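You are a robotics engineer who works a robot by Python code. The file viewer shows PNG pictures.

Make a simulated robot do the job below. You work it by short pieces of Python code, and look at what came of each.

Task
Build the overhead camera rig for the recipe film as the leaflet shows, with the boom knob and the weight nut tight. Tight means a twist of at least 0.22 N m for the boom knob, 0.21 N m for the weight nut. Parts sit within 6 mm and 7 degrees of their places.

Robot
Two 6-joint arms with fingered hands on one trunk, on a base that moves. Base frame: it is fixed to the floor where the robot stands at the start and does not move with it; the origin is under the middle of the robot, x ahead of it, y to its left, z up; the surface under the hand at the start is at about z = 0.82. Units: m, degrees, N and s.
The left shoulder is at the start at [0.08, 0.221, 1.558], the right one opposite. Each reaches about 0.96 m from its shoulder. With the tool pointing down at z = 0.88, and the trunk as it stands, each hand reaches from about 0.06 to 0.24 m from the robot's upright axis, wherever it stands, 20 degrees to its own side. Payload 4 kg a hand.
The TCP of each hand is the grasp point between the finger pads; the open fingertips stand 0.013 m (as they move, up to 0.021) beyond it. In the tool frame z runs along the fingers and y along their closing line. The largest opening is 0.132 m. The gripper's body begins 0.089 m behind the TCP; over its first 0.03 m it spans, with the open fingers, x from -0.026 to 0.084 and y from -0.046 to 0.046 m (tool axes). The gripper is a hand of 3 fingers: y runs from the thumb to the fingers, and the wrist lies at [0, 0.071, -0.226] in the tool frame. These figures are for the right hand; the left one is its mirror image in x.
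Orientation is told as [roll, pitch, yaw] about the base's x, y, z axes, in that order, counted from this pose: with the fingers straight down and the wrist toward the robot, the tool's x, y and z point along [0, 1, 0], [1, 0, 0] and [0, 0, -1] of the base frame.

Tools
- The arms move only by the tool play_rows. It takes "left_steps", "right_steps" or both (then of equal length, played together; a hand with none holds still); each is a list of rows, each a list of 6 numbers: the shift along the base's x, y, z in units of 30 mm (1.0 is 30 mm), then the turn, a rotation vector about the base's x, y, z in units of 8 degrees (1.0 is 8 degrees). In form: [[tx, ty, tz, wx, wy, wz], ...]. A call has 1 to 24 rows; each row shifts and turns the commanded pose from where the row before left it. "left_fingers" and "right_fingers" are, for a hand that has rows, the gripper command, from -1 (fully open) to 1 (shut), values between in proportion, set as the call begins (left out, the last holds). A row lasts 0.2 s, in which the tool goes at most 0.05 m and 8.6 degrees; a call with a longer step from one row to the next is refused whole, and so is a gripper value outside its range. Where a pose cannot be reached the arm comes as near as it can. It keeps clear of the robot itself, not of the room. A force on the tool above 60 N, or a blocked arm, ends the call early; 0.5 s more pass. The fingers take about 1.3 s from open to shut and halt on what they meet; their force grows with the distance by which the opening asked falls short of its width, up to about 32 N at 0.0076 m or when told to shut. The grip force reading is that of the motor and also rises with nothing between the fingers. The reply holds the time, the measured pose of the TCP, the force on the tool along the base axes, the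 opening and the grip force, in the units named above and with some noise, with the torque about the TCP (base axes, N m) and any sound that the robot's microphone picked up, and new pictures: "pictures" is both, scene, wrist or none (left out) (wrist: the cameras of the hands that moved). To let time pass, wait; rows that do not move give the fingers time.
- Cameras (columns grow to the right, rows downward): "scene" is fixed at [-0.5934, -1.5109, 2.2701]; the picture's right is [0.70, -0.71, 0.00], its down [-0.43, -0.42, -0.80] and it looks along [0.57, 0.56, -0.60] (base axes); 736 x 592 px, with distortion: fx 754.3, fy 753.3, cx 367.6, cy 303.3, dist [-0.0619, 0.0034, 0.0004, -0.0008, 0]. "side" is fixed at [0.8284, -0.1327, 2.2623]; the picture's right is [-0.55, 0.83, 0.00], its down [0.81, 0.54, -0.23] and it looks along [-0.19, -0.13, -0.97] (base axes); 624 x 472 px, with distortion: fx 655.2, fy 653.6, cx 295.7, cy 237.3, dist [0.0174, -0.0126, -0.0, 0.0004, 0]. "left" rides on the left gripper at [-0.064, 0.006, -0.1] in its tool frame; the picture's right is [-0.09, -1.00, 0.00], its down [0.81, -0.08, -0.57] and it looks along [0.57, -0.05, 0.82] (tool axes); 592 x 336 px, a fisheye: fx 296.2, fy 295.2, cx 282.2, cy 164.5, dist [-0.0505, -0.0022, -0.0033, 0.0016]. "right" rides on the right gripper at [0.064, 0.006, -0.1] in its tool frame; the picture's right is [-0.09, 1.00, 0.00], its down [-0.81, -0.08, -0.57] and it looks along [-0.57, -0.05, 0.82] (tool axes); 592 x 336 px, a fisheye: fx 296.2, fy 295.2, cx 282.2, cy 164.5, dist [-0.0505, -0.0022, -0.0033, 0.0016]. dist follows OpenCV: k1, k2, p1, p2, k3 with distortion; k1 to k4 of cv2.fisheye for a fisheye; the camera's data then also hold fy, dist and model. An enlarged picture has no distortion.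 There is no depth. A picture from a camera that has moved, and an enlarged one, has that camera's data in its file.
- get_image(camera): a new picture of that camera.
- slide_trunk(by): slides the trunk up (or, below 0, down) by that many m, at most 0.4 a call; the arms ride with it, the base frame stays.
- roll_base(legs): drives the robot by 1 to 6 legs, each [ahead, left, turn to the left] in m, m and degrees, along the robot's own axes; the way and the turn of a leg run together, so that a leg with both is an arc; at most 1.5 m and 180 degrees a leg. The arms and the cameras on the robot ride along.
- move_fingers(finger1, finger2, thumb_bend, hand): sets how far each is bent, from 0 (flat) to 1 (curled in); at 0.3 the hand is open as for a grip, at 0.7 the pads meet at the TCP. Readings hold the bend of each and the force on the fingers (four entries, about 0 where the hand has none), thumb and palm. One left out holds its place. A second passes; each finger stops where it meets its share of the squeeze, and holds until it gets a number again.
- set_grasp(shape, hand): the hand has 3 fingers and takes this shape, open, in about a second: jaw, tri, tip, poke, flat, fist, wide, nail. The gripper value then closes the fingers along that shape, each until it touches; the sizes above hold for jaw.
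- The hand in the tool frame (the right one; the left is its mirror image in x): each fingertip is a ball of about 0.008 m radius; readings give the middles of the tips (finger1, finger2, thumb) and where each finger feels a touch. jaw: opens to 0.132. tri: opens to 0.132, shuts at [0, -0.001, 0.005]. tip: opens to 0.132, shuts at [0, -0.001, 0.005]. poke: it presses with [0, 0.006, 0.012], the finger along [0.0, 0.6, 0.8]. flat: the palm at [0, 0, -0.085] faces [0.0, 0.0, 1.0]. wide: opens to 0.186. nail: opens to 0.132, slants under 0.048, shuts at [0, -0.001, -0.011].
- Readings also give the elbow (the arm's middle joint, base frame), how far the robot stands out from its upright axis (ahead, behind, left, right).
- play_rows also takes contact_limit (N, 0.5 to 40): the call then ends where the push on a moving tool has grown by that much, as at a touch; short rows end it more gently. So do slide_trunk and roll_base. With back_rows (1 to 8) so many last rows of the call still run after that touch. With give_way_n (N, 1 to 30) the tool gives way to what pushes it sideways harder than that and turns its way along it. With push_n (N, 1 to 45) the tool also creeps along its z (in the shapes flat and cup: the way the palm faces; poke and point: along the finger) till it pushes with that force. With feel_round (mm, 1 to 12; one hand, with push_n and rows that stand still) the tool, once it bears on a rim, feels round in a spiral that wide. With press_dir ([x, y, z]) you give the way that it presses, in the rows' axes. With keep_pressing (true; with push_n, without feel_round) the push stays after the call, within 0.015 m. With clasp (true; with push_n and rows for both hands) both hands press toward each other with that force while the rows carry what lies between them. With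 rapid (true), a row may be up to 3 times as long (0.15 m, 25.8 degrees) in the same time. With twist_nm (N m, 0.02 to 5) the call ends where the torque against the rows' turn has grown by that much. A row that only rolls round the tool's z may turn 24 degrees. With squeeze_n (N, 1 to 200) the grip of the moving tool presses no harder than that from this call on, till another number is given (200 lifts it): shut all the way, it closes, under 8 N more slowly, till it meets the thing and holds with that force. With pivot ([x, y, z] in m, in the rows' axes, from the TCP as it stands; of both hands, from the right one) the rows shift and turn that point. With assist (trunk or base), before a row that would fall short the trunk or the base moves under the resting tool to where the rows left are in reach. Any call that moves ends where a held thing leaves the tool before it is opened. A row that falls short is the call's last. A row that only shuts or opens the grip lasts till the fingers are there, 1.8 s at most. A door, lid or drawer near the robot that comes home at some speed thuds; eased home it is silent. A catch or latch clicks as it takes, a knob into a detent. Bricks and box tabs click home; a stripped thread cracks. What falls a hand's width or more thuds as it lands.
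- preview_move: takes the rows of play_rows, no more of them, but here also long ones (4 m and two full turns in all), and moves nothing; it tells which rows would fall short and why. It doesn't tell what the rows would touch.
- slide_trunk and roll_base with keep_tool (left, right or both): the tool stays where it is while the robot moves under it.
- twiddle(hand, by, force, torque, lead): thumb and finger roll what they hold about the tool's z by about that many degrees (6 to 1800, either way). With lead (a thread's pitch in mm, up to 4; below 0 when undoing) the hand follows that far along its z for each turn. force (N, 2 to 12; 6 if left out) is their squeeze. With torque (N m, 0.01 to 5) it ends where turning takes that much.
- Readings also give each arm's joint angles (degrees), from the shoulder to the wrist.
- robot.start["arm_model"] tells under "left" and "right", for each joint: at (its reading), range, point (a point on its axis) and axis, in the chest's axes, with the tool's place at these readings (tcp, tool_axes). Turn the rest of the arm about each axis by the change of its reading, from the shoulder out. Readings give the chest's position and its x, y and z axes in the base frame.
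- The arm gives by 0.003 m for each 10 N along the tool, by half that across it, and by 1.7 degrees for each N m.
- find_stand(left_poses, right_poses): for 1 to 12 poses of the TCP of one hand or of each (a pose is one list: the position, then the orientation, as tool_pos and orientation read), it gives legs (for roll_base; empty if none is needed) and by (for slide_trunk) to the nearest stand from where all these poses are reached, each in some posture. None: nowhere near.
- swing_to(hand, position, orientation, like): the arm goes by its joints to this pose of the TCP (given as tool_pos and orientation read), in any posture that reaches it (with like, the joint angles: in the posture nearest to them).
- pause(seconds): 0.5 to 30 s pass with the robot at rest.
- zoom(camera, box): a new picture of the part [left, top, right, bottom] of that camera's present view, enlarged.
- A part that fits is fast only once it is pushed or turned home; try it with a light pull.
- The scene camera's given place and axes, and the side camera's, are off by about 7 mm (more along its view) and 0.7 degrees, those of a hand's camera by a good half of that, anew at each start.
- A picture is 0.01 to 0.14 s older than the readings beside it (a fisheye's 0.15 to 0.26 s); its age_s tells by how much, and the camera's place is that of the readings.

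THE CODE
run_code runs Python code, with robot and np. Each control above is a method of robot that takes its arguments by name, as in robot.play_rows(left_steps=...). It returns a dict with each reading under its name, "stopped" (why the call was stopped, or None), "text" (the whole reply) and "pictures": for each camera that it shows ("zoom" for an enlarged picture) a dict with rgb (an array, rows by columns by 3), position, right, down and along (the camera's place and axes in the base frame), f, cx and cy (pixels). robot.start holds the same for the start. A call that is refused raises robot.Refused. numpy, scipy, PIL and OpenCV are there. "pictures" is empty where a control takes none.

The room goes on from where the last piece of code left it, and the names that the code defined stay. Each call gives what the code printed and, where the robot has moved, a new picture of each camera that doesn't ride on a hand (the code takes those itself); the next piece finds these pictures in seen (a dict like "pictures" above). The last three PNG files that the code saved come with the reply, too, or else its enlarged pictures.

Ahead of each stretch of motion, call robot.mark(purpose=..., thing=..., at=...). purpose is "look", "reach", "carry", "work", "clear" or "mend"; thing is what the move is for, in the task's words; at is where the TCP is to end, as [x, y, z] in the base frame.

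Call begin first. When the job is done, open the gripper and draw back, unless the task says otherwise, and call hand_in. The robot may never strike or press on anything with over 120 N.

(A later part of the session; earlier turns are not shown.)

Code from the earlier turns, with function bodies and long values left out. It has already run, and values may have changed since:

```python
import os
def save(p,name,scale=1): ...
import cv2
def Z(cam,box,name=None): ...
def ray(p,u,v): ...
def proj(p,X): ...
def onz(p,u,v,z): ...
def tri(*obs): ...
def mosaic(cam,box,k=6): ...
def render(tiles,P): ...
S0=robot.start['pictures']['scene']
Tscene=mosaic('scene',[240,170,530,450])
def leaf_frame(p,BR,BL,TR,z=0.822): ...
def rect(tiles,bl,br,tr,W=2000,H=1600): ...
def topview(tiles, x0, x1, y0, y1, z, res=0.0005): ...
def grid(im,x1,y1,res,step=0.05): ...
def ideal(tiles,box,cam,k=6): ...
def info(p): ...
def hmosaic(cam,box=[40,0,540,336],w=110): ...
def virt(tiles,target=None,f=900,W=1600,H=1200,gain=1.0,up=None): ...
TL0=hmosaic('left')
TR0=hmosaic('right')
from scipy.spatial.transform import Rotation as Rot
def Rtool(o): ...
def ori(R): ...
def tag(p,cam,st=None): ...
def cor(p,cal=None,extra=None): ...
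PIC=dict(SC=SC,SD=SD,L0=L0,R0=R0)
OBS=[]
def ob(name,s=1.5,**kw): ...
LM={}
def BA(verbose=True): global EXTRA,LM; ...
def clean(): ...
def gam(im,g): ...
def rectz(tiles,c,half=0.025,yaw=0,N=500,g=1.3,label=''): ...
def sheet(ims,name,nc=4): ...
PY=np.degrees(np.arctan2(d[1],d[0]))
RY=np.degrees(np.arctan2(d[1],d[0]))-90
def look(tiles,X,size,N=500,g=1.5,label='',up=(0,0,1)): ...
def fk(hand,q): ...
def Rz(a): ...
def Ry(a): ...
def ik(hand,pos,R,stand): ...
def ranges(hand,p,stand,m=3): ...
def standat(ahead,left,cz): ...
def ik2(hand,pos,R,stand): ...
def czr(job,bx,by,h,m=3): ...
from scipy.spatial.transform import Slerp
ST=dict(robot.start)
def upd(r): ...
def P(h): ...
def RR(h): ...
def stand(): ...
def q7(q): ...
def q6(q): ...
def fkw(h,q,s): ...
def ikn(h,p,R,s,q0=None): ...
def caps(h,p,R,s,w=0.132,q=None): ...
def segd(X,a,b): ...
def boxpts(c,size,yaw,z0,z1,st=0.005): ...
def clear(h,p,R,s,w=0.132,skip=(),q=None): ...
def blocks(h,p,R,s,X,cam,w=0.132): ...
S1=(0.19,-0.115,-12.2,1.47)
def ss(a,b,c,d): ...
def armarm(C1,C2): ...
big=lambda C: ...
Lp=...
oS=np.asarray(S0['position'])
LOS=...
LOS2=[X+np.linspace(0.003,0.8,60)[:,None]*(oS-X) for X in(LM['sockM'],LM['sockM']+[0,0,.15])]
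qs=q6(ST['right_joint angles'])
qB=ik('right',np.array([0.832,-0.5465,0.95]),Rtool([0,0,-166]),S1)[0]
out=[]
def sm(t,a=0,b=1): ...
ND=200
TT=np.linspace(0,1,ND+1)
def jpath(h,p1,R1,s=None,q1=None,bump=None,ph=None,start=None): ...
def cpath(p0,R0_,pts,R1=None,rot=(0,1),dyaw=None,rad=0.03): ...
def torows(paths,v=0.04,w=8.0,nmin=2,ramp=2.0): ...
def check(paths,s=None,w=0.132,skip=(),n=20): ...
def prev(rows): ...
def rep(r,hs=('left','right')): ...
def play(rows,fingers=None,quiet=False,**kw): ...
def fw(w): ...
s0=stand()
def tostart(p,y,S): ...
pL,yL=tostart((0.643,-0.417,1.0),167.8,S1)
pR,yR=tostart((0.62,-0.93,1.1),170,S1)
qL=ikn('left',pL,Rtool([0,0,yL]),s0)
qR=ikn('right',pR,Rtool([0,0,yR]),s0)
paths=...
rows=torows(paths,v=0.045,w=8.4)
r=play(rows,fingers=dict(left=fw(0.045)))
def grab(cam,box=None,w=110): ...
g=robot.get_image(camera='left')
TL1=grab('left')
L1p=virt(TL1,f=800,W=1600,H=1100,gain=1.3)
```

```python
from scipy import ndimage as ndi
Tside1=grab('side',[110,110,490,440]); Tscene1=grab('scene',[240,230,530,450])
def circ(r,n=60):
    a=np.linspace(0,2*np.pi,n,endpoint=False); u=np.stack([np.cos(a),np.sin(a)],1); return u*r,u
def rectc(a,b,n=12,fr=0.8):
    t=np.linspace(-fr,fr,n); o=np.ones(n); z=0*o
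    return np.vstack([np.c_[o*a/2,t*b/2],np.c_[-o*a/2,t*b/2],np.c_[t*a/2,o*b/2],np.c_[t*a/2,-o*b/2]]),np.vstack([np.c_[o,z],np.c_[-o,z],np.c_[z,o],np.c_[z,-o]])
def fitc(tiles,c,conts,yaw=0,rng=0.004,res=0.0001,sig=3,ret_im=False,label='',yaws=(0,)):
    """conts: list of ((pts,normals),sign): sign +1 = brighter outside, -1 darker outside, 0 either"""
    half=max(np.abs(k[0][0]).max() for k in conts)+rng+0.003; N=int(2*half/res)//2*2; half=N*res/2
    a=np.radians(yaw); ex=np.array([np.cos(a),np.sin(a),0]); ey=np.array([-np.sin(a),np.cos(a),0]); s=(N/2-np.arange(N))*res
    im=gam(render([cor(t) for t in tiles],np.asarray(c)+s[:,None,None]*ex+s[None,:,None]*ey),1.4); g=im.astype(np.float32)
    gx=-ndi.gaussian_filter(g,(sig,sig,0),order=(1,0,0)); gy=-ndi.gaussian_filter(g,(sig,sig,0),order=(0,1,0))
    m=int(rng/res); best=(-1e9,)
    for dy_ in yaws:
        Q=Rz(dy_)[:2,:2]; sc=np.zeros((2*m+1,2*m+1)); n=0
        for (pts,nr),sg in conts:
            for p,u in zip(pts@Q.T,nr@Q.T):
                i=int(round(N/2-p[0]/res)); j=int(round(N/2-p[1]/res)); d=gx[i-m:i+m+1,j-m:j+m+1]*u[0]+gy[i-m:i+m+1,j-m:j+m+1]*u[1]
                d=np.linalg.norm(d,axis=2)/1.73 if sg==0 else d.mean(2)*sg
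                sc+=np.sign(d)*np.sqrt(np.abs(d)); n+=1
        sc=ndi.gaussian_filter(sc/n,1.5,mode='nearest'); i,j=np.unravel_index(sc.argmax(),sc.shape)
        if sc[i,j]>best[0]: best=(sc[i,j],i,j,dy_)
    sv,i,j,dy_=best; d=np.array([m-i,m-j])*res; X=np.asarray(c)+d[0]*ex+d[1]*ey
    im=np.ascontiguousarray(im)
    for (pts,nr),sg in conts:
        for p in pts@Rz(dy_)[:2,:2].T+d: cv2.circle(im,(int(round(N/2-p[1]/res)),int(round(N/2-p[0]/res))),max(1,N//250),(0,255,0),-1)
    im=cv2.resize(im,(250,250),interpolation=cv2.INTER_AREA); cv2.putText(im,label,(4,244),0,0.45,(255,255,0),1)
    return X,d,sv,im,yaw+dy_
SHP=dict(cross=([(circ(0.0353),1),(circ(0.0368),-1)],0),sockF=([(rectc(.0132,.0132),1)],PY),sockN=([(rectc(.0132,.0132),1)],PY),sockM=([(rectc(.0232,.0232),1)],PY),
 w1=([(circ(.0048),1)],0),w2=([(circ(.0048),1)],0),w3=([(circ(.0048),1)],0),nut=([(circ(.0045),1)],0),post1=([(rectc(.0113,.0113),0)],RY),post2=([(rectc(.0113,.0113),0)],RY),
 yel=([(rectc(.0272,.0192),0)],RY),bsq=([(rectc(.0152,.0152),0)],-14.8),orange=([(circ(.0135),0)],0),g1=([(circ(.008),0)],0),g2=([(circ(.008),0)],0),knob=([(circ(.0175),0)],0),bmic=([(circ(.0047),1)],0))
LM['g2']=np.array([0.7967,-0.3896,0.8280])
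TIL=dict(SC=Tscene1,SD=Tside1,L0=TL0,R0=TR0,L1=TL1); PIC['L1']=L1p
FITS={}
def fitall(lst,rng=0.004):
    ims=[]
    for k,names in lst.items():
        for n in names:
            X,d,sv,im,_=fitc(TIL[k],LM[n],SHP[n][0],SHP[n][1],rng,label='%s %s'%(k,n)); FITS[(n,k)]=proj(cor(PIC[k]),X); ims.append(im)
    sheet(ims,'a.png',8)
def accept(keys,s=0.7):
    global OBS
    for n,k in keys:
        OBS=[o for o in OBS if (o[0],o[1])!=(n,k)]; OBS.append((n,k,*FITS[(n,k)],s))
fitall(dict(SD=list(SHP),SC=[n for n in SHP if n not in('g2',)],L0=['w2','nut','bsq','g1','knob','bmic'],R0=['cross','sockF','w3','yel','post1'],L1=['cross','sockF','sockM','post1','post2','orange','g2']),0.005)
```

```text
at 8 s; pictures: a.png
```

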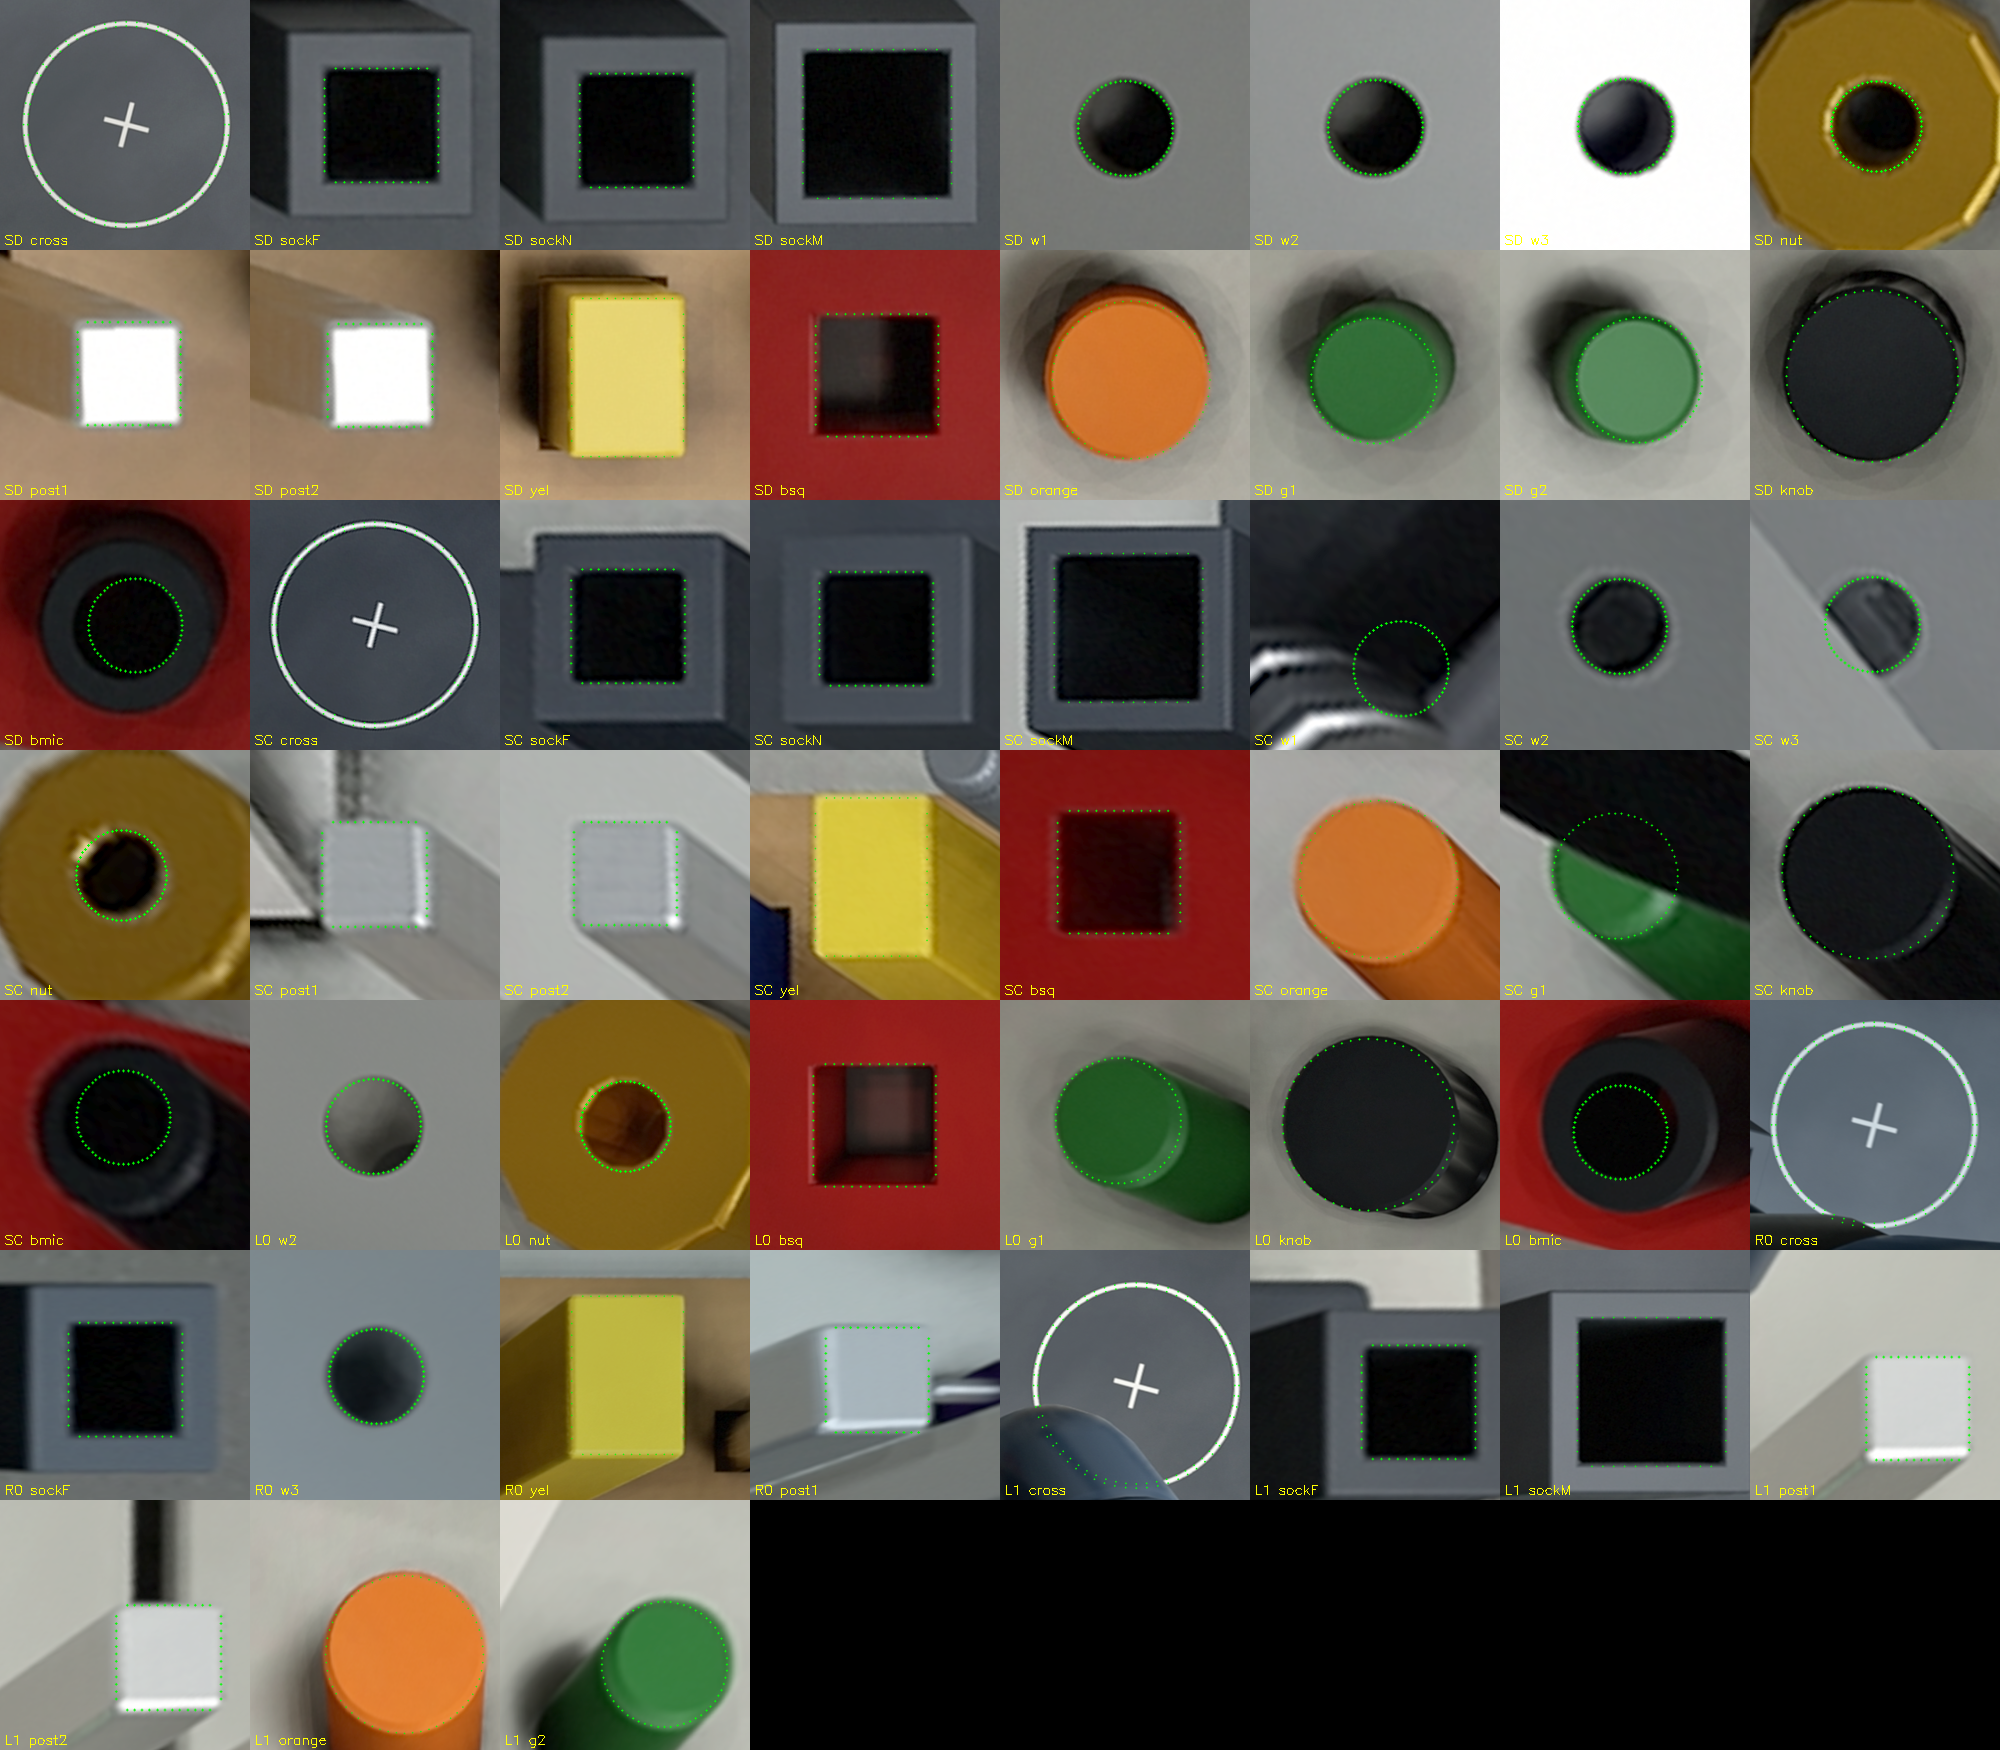

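```python
bad={('w1','SC'),('g1','SC')}
accept([k for k in FITS if k not in bad and k[0]!='bmic'])
SHP['bmic']=([(circ(.0056),1)],0); TIL['SC']=Tscene; FITS={}; fitall(dict(SC=['w1','g1','bmic'],SD=['bmic'],L0=['bmic'])); accept(list(FITS)); TIL['SC']=Tscene1; os.remove('a.png')
OBS=[(n,k,u,v,s*(2 if s>0.9 else 1)) for n,k,u,v,s in OBS]
BA()
for n in('cross','sockF','sockN','sockM','post1','post2','w3','w2'): print(n,np.round(LM[n],4))
# arc: way and turn run together
th=np.radians(-12.2); d=np.array([0.19,-0.115]); loc=Rz(6.1)[:2,:2]@d*(th/2)/np.sin(th/2); print(loc)
robot.mark(purpose='reach',thing='first lamp post',at=[0.643,-0.417,1.09])
r=upd(robot.roll_base(legs=[[float(loc[0]),float(loc[1]),-12.2]])); rep(r); print(ST['robot x, y, heading'],ST['chest position'],ST['chest axes'],stand())
```

```text
scene [-2.8  4.  -3. ] [0.35 0.61 0.53] sd [4.3 4.3 3.7]
side [0.5 0.6 4.1] [-0.21 -0.26  0.44] sd [3.3 3.4 3. ]
left [-3.6 -0.4  0.6] [ 0.09 -0.06  0.07] sd [0.7 0.8 1.9]
right [-1.9 -3.1 -0.3] [ 0.05 -0.11 -0.22] sd [0.9 0.9 2. ]
cost 12.2 n 85 [('rk3', 'SD', [-3.8, -0.5])]
cross [ 0.4482 -0.4264  0.8295]
sockF [ 0.4993 -0.4917  0.857 ]
sockN [ 0.3714 -0.4581  0.8571]
sockM [ 0.4813 -0.3004  0.8942]
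post1 [ 0.6407 -0.4186  0.9199]
post2 [ 0.6312 -0.4626  0.9199]
w3 [ 0.7147 -0.4591  0.8278]
w2 [ 0.7171 -0.0404  0.8278]
[ 0.20152507 -0.0943368 ]
t 10.8 stopped None
 left [0.6385, -0.4192, 1.0906] [0.0, -0.3, 167.8] F[1.0, 0.7, 0.2] T[0.02, 0.01, 0.01] w 0.0439 g 0.2
 right [0.6133, -0.9313, 1.189] [-0.1, -0.1, 169.7] F[-0.3, 0.0, 0.0] T[0.02, -0.02, -0.01] w 0.1319 g 0.1
[0.1873, -0.1143, -12.4] [0.1923, -0.1205, 1.5576] [[0.9768, -0.2141, -0.0019], [0.2141, 0.9768, 0.0019], [0.0014, -0.0022, 1.0]] (np.float64(0.18812782212398418), np.float64(-0.11804991188507756), np.float64(-12.362875757385297), 1.5576)
at 11 s; pictures: scene, side
```

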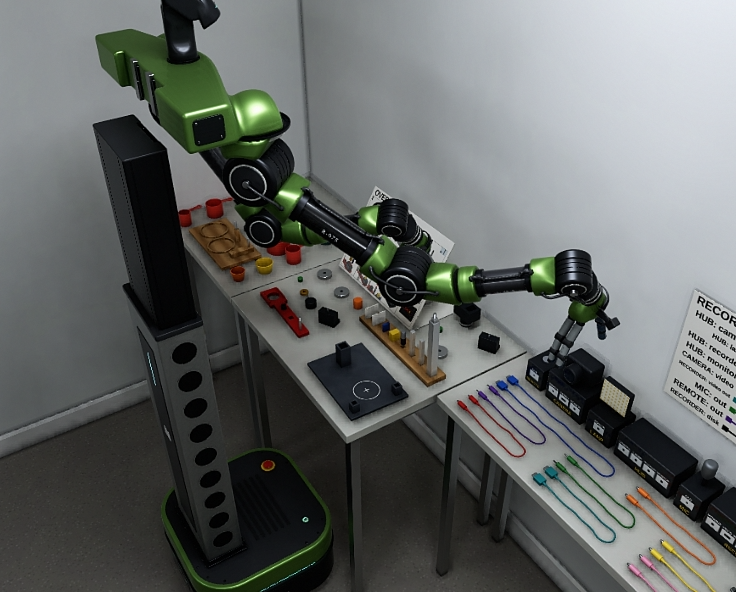

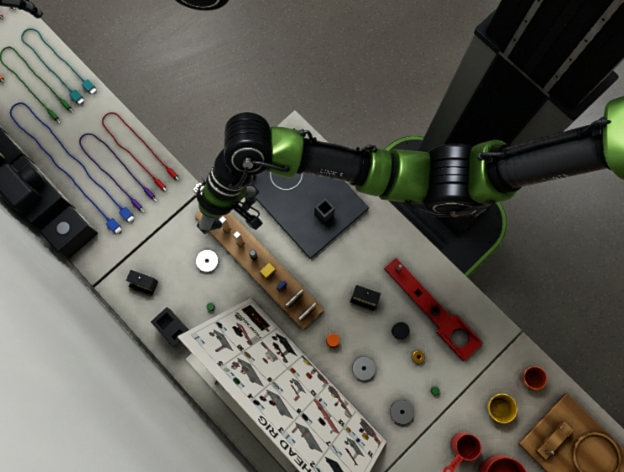

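```python
def addpic(key,cam,T=None):
    T=T or grab(cam); TIL[key]=T
    p=dict(T[0]); p.pop('rgb'); p.update(f=800,cx=800,cy=550); PIC[key]=p; return T
addpic('L2','left'); addpic('R2','right')
robot.mark(purpose='reach',thing='first lamp post',at=[0.639,-0.419,1.0])
r=upd(robot.slide_trunk(by=-0.088)); rep(r); print(stand())
addpic('L3','left'); addpic('R3','right')
sheet([virt(TIL[k],f=450,W=900,H=600,gain=1.3)['rgb'] for k in('L2','L3','R2','R3')],'a.png',2)
```

```text
t 12.4 stopped None
 left [0.639, -0.4197, 1.0012] [0.0, -0.3, 167.8] F[0.6, -0.7, 0.4] T[0.02, 0.02, -0.03] w 0.0439 g 0.1
 right [0.6135, -0.9321, 1.1017] [-0.1, -0.1, 169.7] F[0.4, 0.2, 0.1] T[0.01, 0.02, 0.03] w 0.1319 g 0.1
(np.float64(0.18862782212398418), np.float64(-0.12044991188507756), np.float64(-12.362875757385297), 1.4699)
at 12 s; pictures: scene, side, a.png
```

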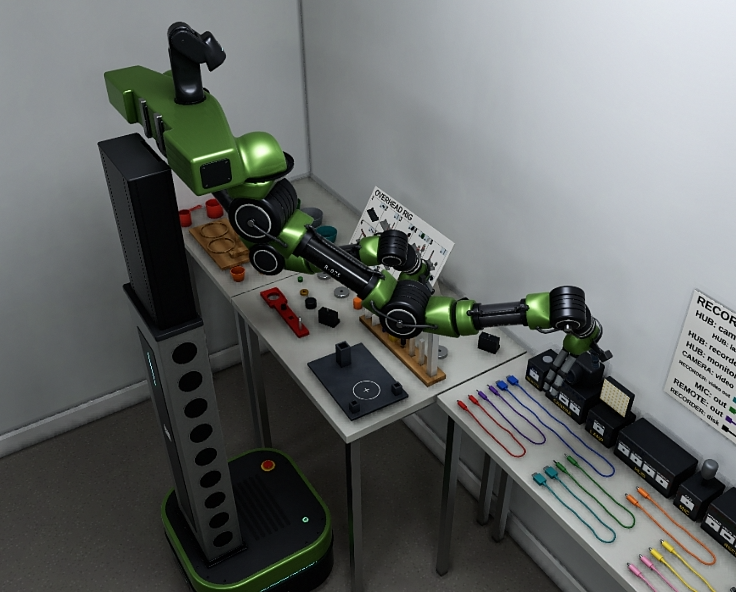

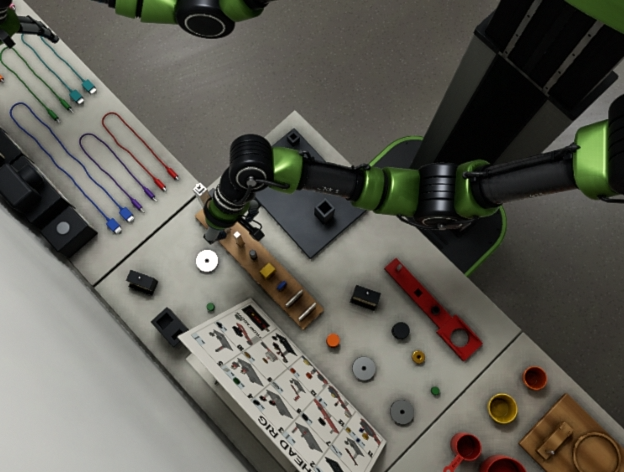

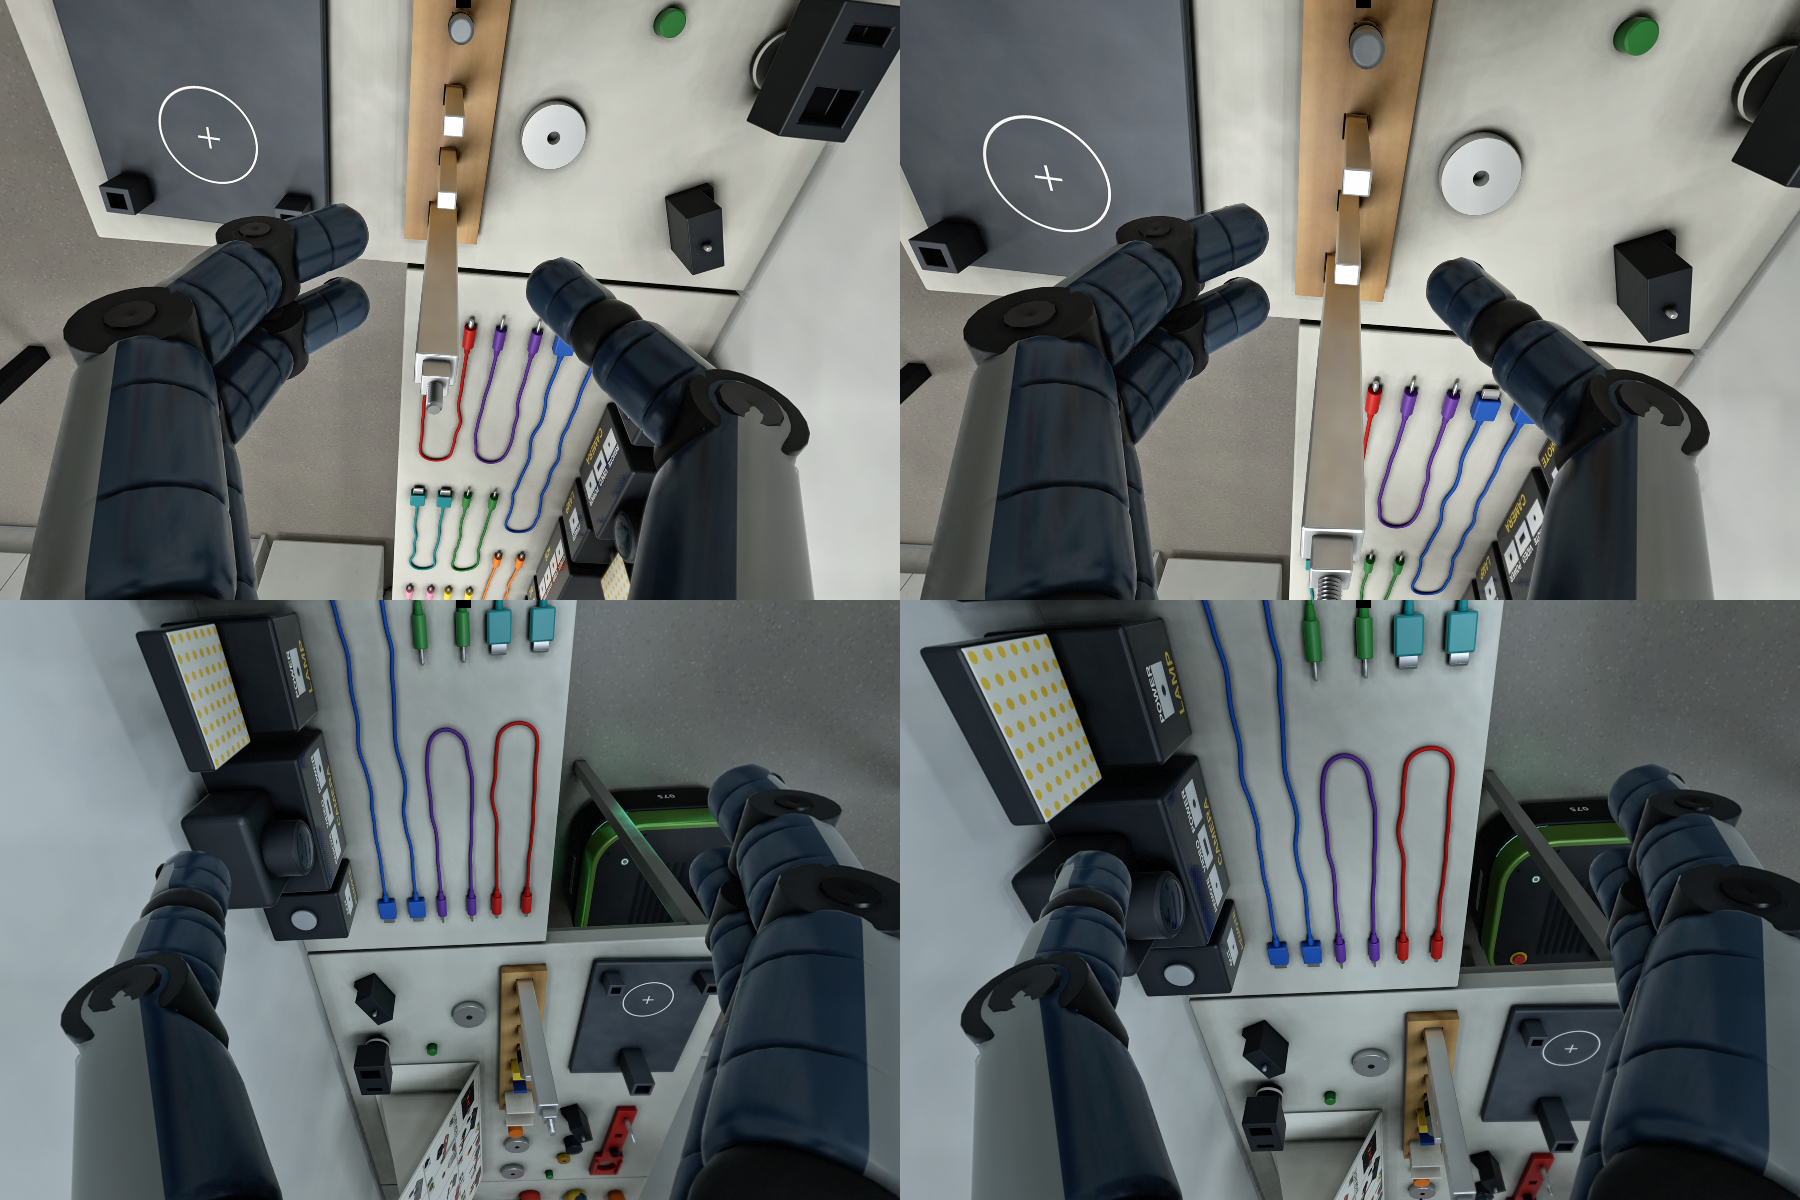

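```python
FITS={}; fitall(dict(L2=['cross','sockN','post1','post2','w3','g2'],L3=['cross','sockN','post1','post2','w3','g2'],R2=['cross','sockF','sockM','w3','w2'],R3=['cross','sockF','sockM','w3']),0.005)
accept(list(FITS)); BA()
print({k:(np.round(v[:3]*1000,2).tolist(),np.round(np.degrees(v[3:]),2).tolist()) for k,v in EXTRA.items()})
for n in('cross','sockF','sockN','sockM','post1','post2','w3','w2'): print(n,np.round(LM[n],4))
```

```text
scene [-0.5  5.2 -6.7] [0.36 0.53 0.61] sd [3.  2.7 3.3]
side [-0.8  1.1  2.3] [-0.21 -0.29  0.52] sd [3.1 3.1 2.3]
left [-3.5 -0.2 -0.3] [ 0.09 -0.05 -0.02] sd [0.5 0.5 1.9]
right [-1.3 -3.  -0.7] [-0.03 -0.24 -0.23] sd [0.7 0.8 1.9]
cost 27.4 n 106 [('rk3', 'SD', [-4.1, -0.5])]
{'L0': ([0.0, 0.02, -0.06], [0.01, -0.0, 0.03]), 'R0': ([-0.02, -0.07, -0.06], [0.02, 0.01, 0.04]), 'L1': ([0.1, 0.03, -0.08], [0.06, -0.04, -0.02]), 'L2': ([0.27, -0.36, 0.14], [-0.15, -0.04, -0.02]), 'R2': ([0.07, -0.1, -0.03], [-0.05, -0.05, -0.1]), 'L3': ([-0.4, 0.44, 0.01], [0.09, 0.08, 0.01]), 'R3': ([-0.07, 0.05, 0.1], [0.12, 0.06, 0.09])}
cross [ 0.449  -0.4257  0.8304]
sockF [ 0.5001 -0.4908  0.858 ]
sockN [ 0.3725 -0.4574  0.8579]
sockM [ 0.4817 -0.2999  0.8953]
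post1 [ 0.6411 -0.4176  0.9209]
post2 [ 0.6316 -0.4614  0.921 ]
w3 [ 0.7148 -0.4579  0.8294]
w2 [ 0.7167 -0.0402  0.8293]
at 12 s; pictures: a.png
```

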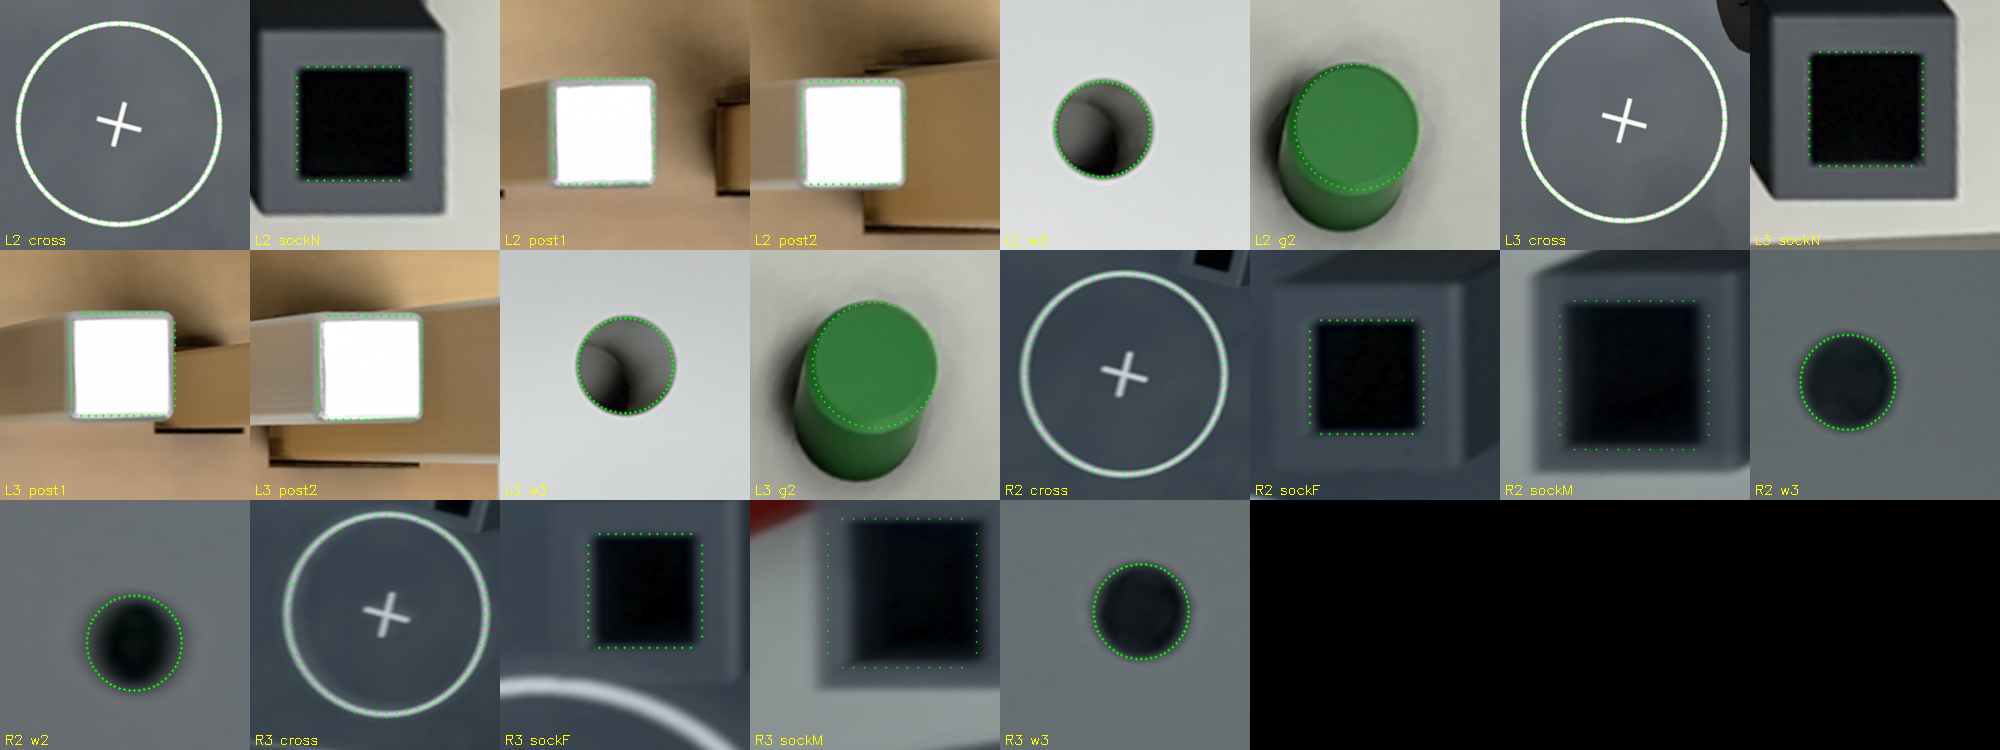

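```python
def tipsview(h,T,size=0.1,N=900):
    p=look(T,P(h),size,N=N,g=1.6,up=-RR(h)[:,2]); im=p['rgb']
    for t in ST[h+'_fingertips']:
        X=P(h)+RR(h)@np.array(t); uv=proj(p,X); rr=p['f']*0.008/np.linalg.norm(X-p['position'])
        cv2.circle(im,tuple(np.round(uv).astype(int).tolist()),int(rr),(0,255,0),1)
    return im
sheet([tipsview('left',TIL['L3']),tipsview('right',TIL['R3'],0.22)],'a.png')
print(ST['left_fingertips'])
```

```text
[[-0.0113, 0.0299, 0.0052], [0.0118, 0.0305, 0.0058], [0.0004, -0.0314, 0.0038]]
at 12 s; pictures: a.png
```

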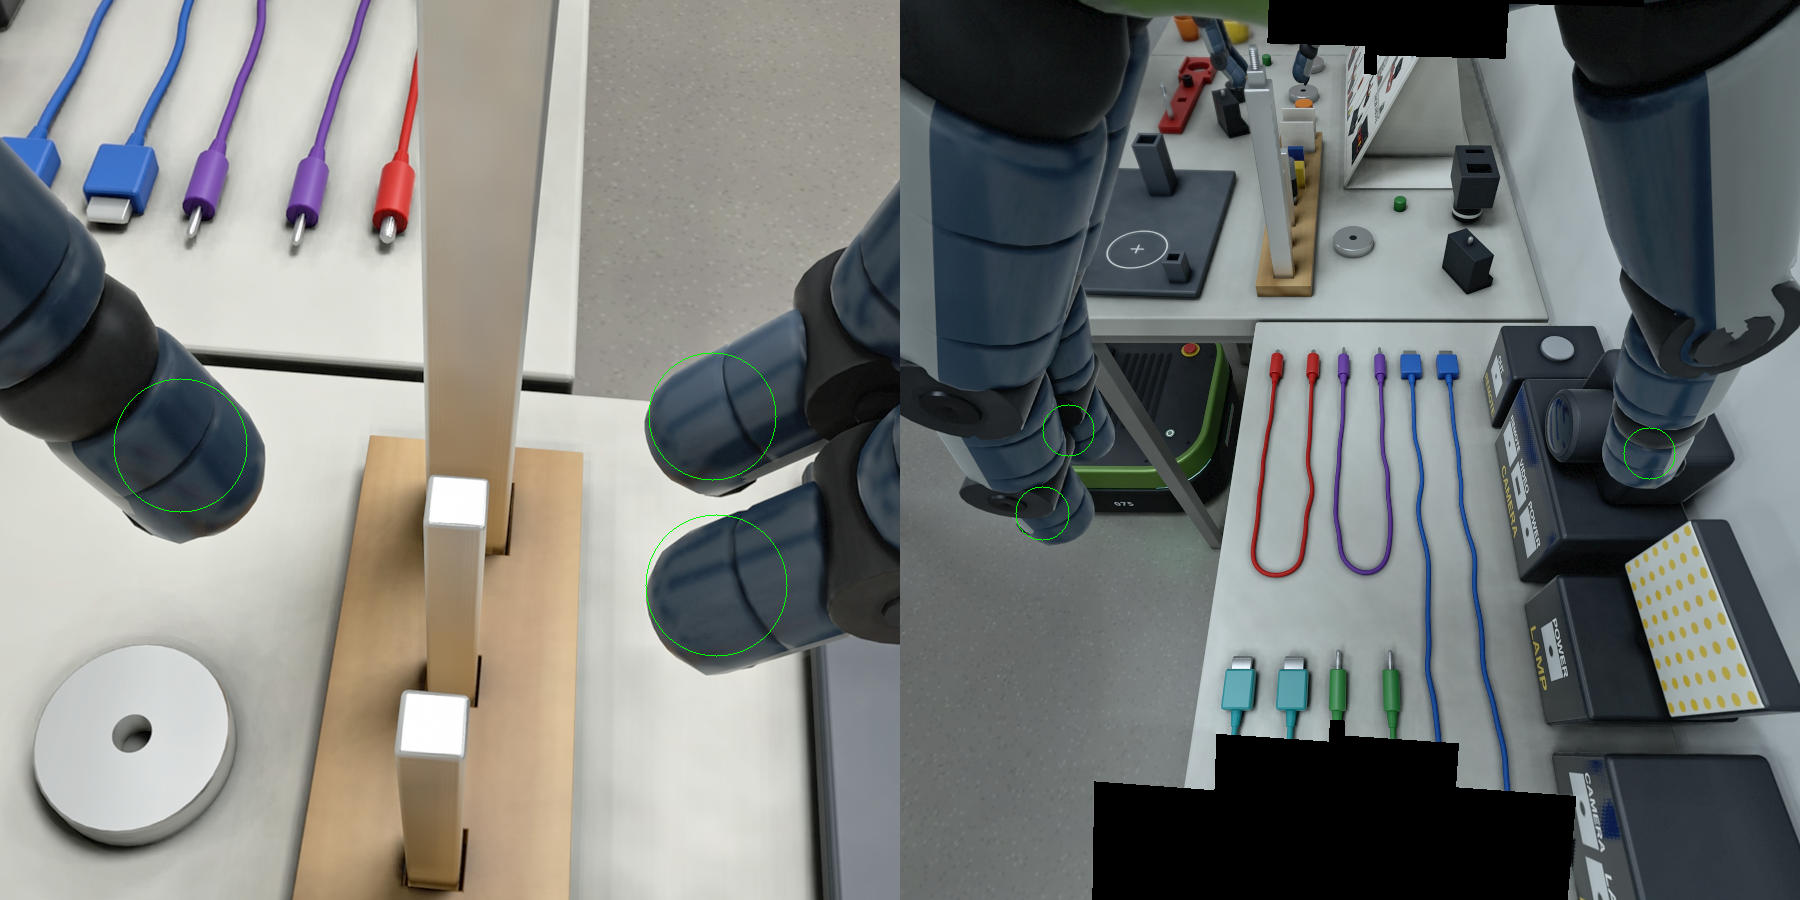

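```python
def go(h,pts,yaw=None,R1=None,rot=(0,1),dyaw=None,rad=0.03,v=0.035,w=8.0,chk=False,skip=(),fingers=None,other=None,**kw):
    pts=[pts] if np.ndim(pts[0])==0 else pts
    if R1 is None: R1=RR(h) if yaw is None else Rtool([0,0,yaw])
    paths={h:cpath(P(h),RR(h),pts,R1,rot,dyaw,rad)}
    if other: paths.update(other)
    if chk: check(paths,w=ST[h+'_grip_width'],skip=skip); return paths
    return play(torows(paths,v,w),fingers=None if fingers is None else (fingers if isinstance(fingers,dict) else {h:fingers}),**kw)
def still(h,n=1,f=None,**kw): return play({h:np.zeros((n,6))},fingers=None if f is None else {h:f},**kw)
def e1(y): return np.array([np.cos(np.radians(y)),np.sin(np.radians(y)),0])
def at(X,z): return np.array([X[0],X[1],z])
tg=at(LM['post1'],0.895)-0.00075*e1(167.8)
robot.mark(purpose='reach',thing='first lamp post',at=tg.tolist())
r=go('left',[at(tg,0.96),tg],167.8,v=0.03); print(tg)
T=grab('left',[170,40,400,300]); 
sheet([tipsview('left',T,0.1,700)],'a.png')
X,d,sv,im,_=fitc(T,LM['post2'],SHP['post2'][0],RY); print(d)
```

```text
t 14.2 stopped None
 left [0.6421, -0.4167, 0.8961] [0.1, -0.1, 167.8] F[0.6, -0.3, 0.0] T[0.0, -0.02, -0.01] w 0.0439 g 0.1
 left joints allow a turn about the tool's z of: [30.0, -70.0]
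[ 0.64180215 -0.41780437  0.895     ]
[0.0012 0.0004]
at 14 s; pictures: scene, side, a.png
```

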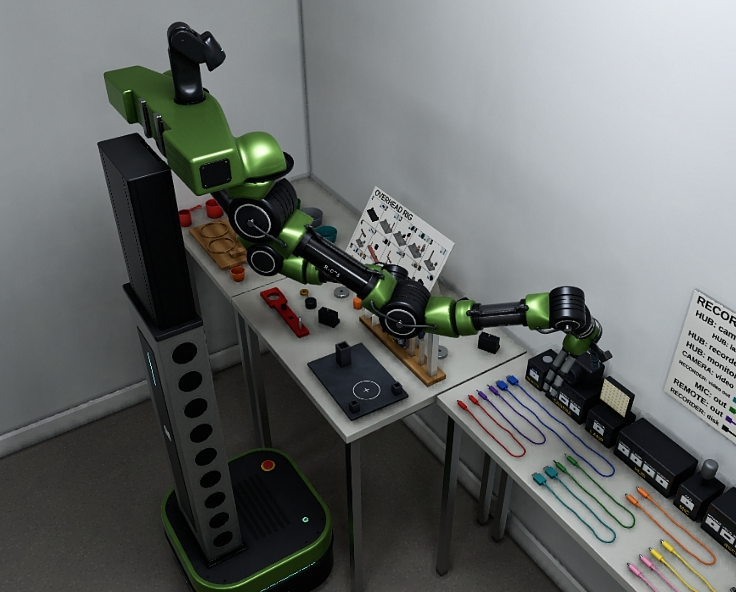

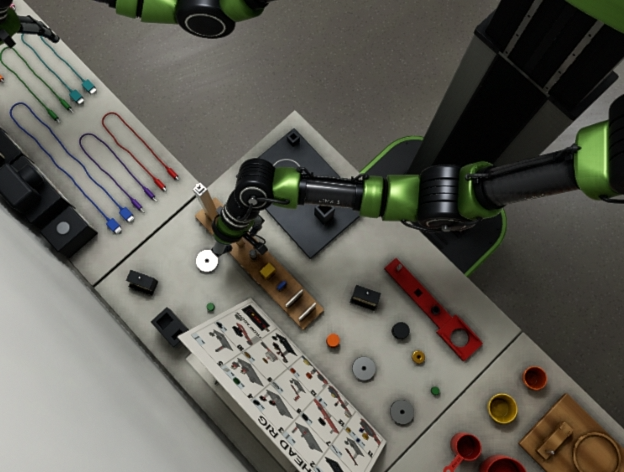

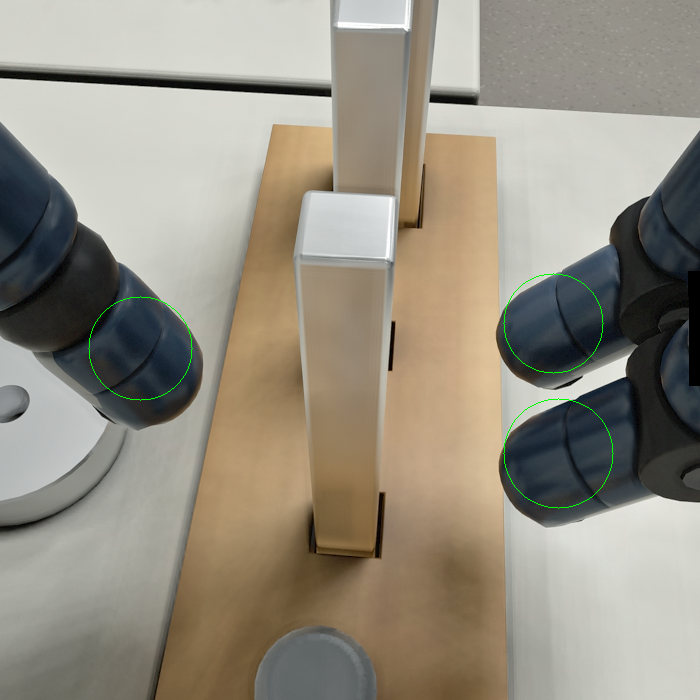

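```python
r=still('left',1,1,squeeze_n=20); print(ST['left_fingertips'],ST['left_finger forces'],ST['left_bend'])
T=grab('left',[170,40,400,300]); 
sheet([tipsview('left',T,0.1,700)],'a.png')
```

```text
t 16.3 stopped None
 left [0.6422, -0.417, 0.896] [0.1, -0.1, 167.7] F[-1.3, -0.4, 0.1] T[0.02, 0.02, -0.02] w 0.0020 g 13.7
 left_mean force: [-0.34, -0.21, 0.05] | left_touch: [[-0.0046, 0.0019, 0.0037], [0.0079, 0.01, 0.0054], [0.0002, -0.0007, 0.0043]] | right_mean force: [-0.01, -0.02, -0.06] | left joints allow a turn about the tool's z of: [30.0, -70.0]
[[-0.0124, 0.0033, 0.0031], [0.0118, 0.0132, 0.0064], [0.0002, -0.0078, 0.0026]] [3.1, 10.2, 0.0, 0.0, 11.7, 0.0] [0.72, 0.66, 0.71]
at 16 s; pictures: scene, side, a.png
```

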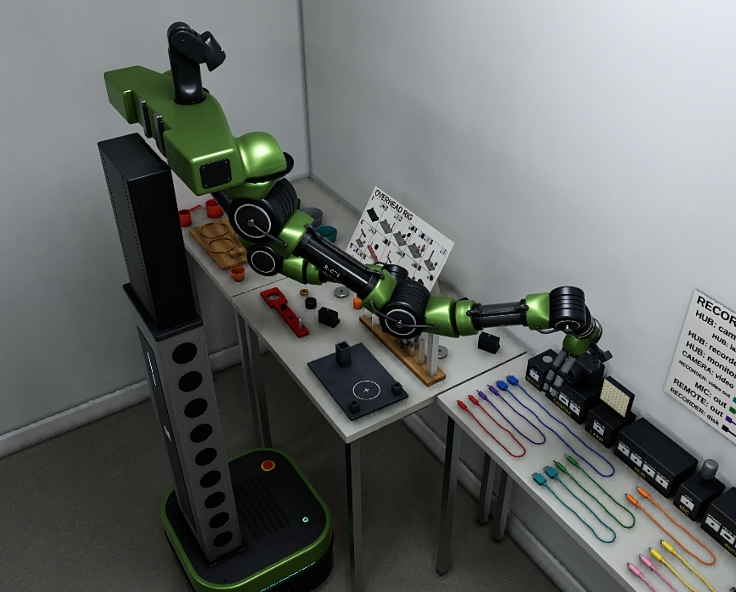

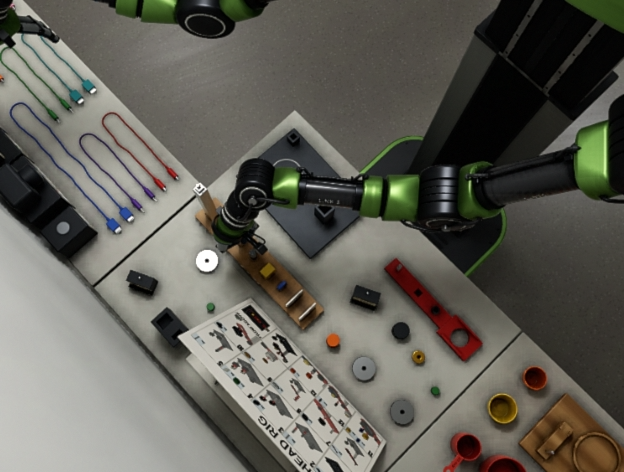

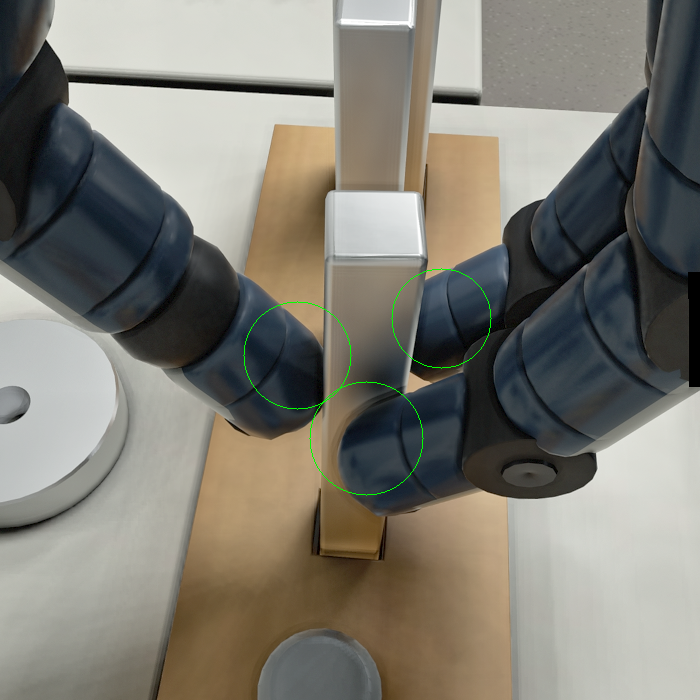

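```python
robot.mark(purpose='mend',thing='first lamp post',at=P('left').tolist())
r=upd(robot.set_grasp(shape='tip',hand='left')); rep(r,['left']); print(ST['left_fingertips'],ST['left_bend'])
r=still('left',1,fw(0.03)); print(ST['left_fingertips'],ST['left_bend'])
T=grab('left',[170,40,400,300]); 
sheet([tipsview('left',T,0.1,700)],'a.png')
```

```text
t 17.2 stopped None
 left [0.6422, -0.4168, 0.8961] [0.1, -0.1, 167.7] F[-0.1, -0.4, -0.3] T[-0.01, 0.01, 0.0] w 0.1309 g 0.1
[[-0.0125, 0.066, 0.0082], [0.0116, 0.0691, 0.0069], [-0.0004, -0.0709, 0.0066]] [0.34, 0.33, 0.3]
t 19.7 stopped None
 left [0.6422, -0.4169, 0.8962] [0.1, -0.1, 167.7] F[0.0, -0.2, -0.4] T[-0.01, 0.01, 0.01] w 0.0287 g 0.1
 left_mean force: [-0.01, 0.02, 0.02] | right_mean force: [0.14, 0.15, 0.14] | left joints allow a turn about the tool's z of: [30.0, -70.0]
[[-0.012, 0.0219, 0.0045], [0.0121, 0.0217, 0.0043], [-0.0003, -0.0238, 0.0048]] [0.61, 0.61, 0.62]
at 20 s; pictures: scene, side, a.png
```

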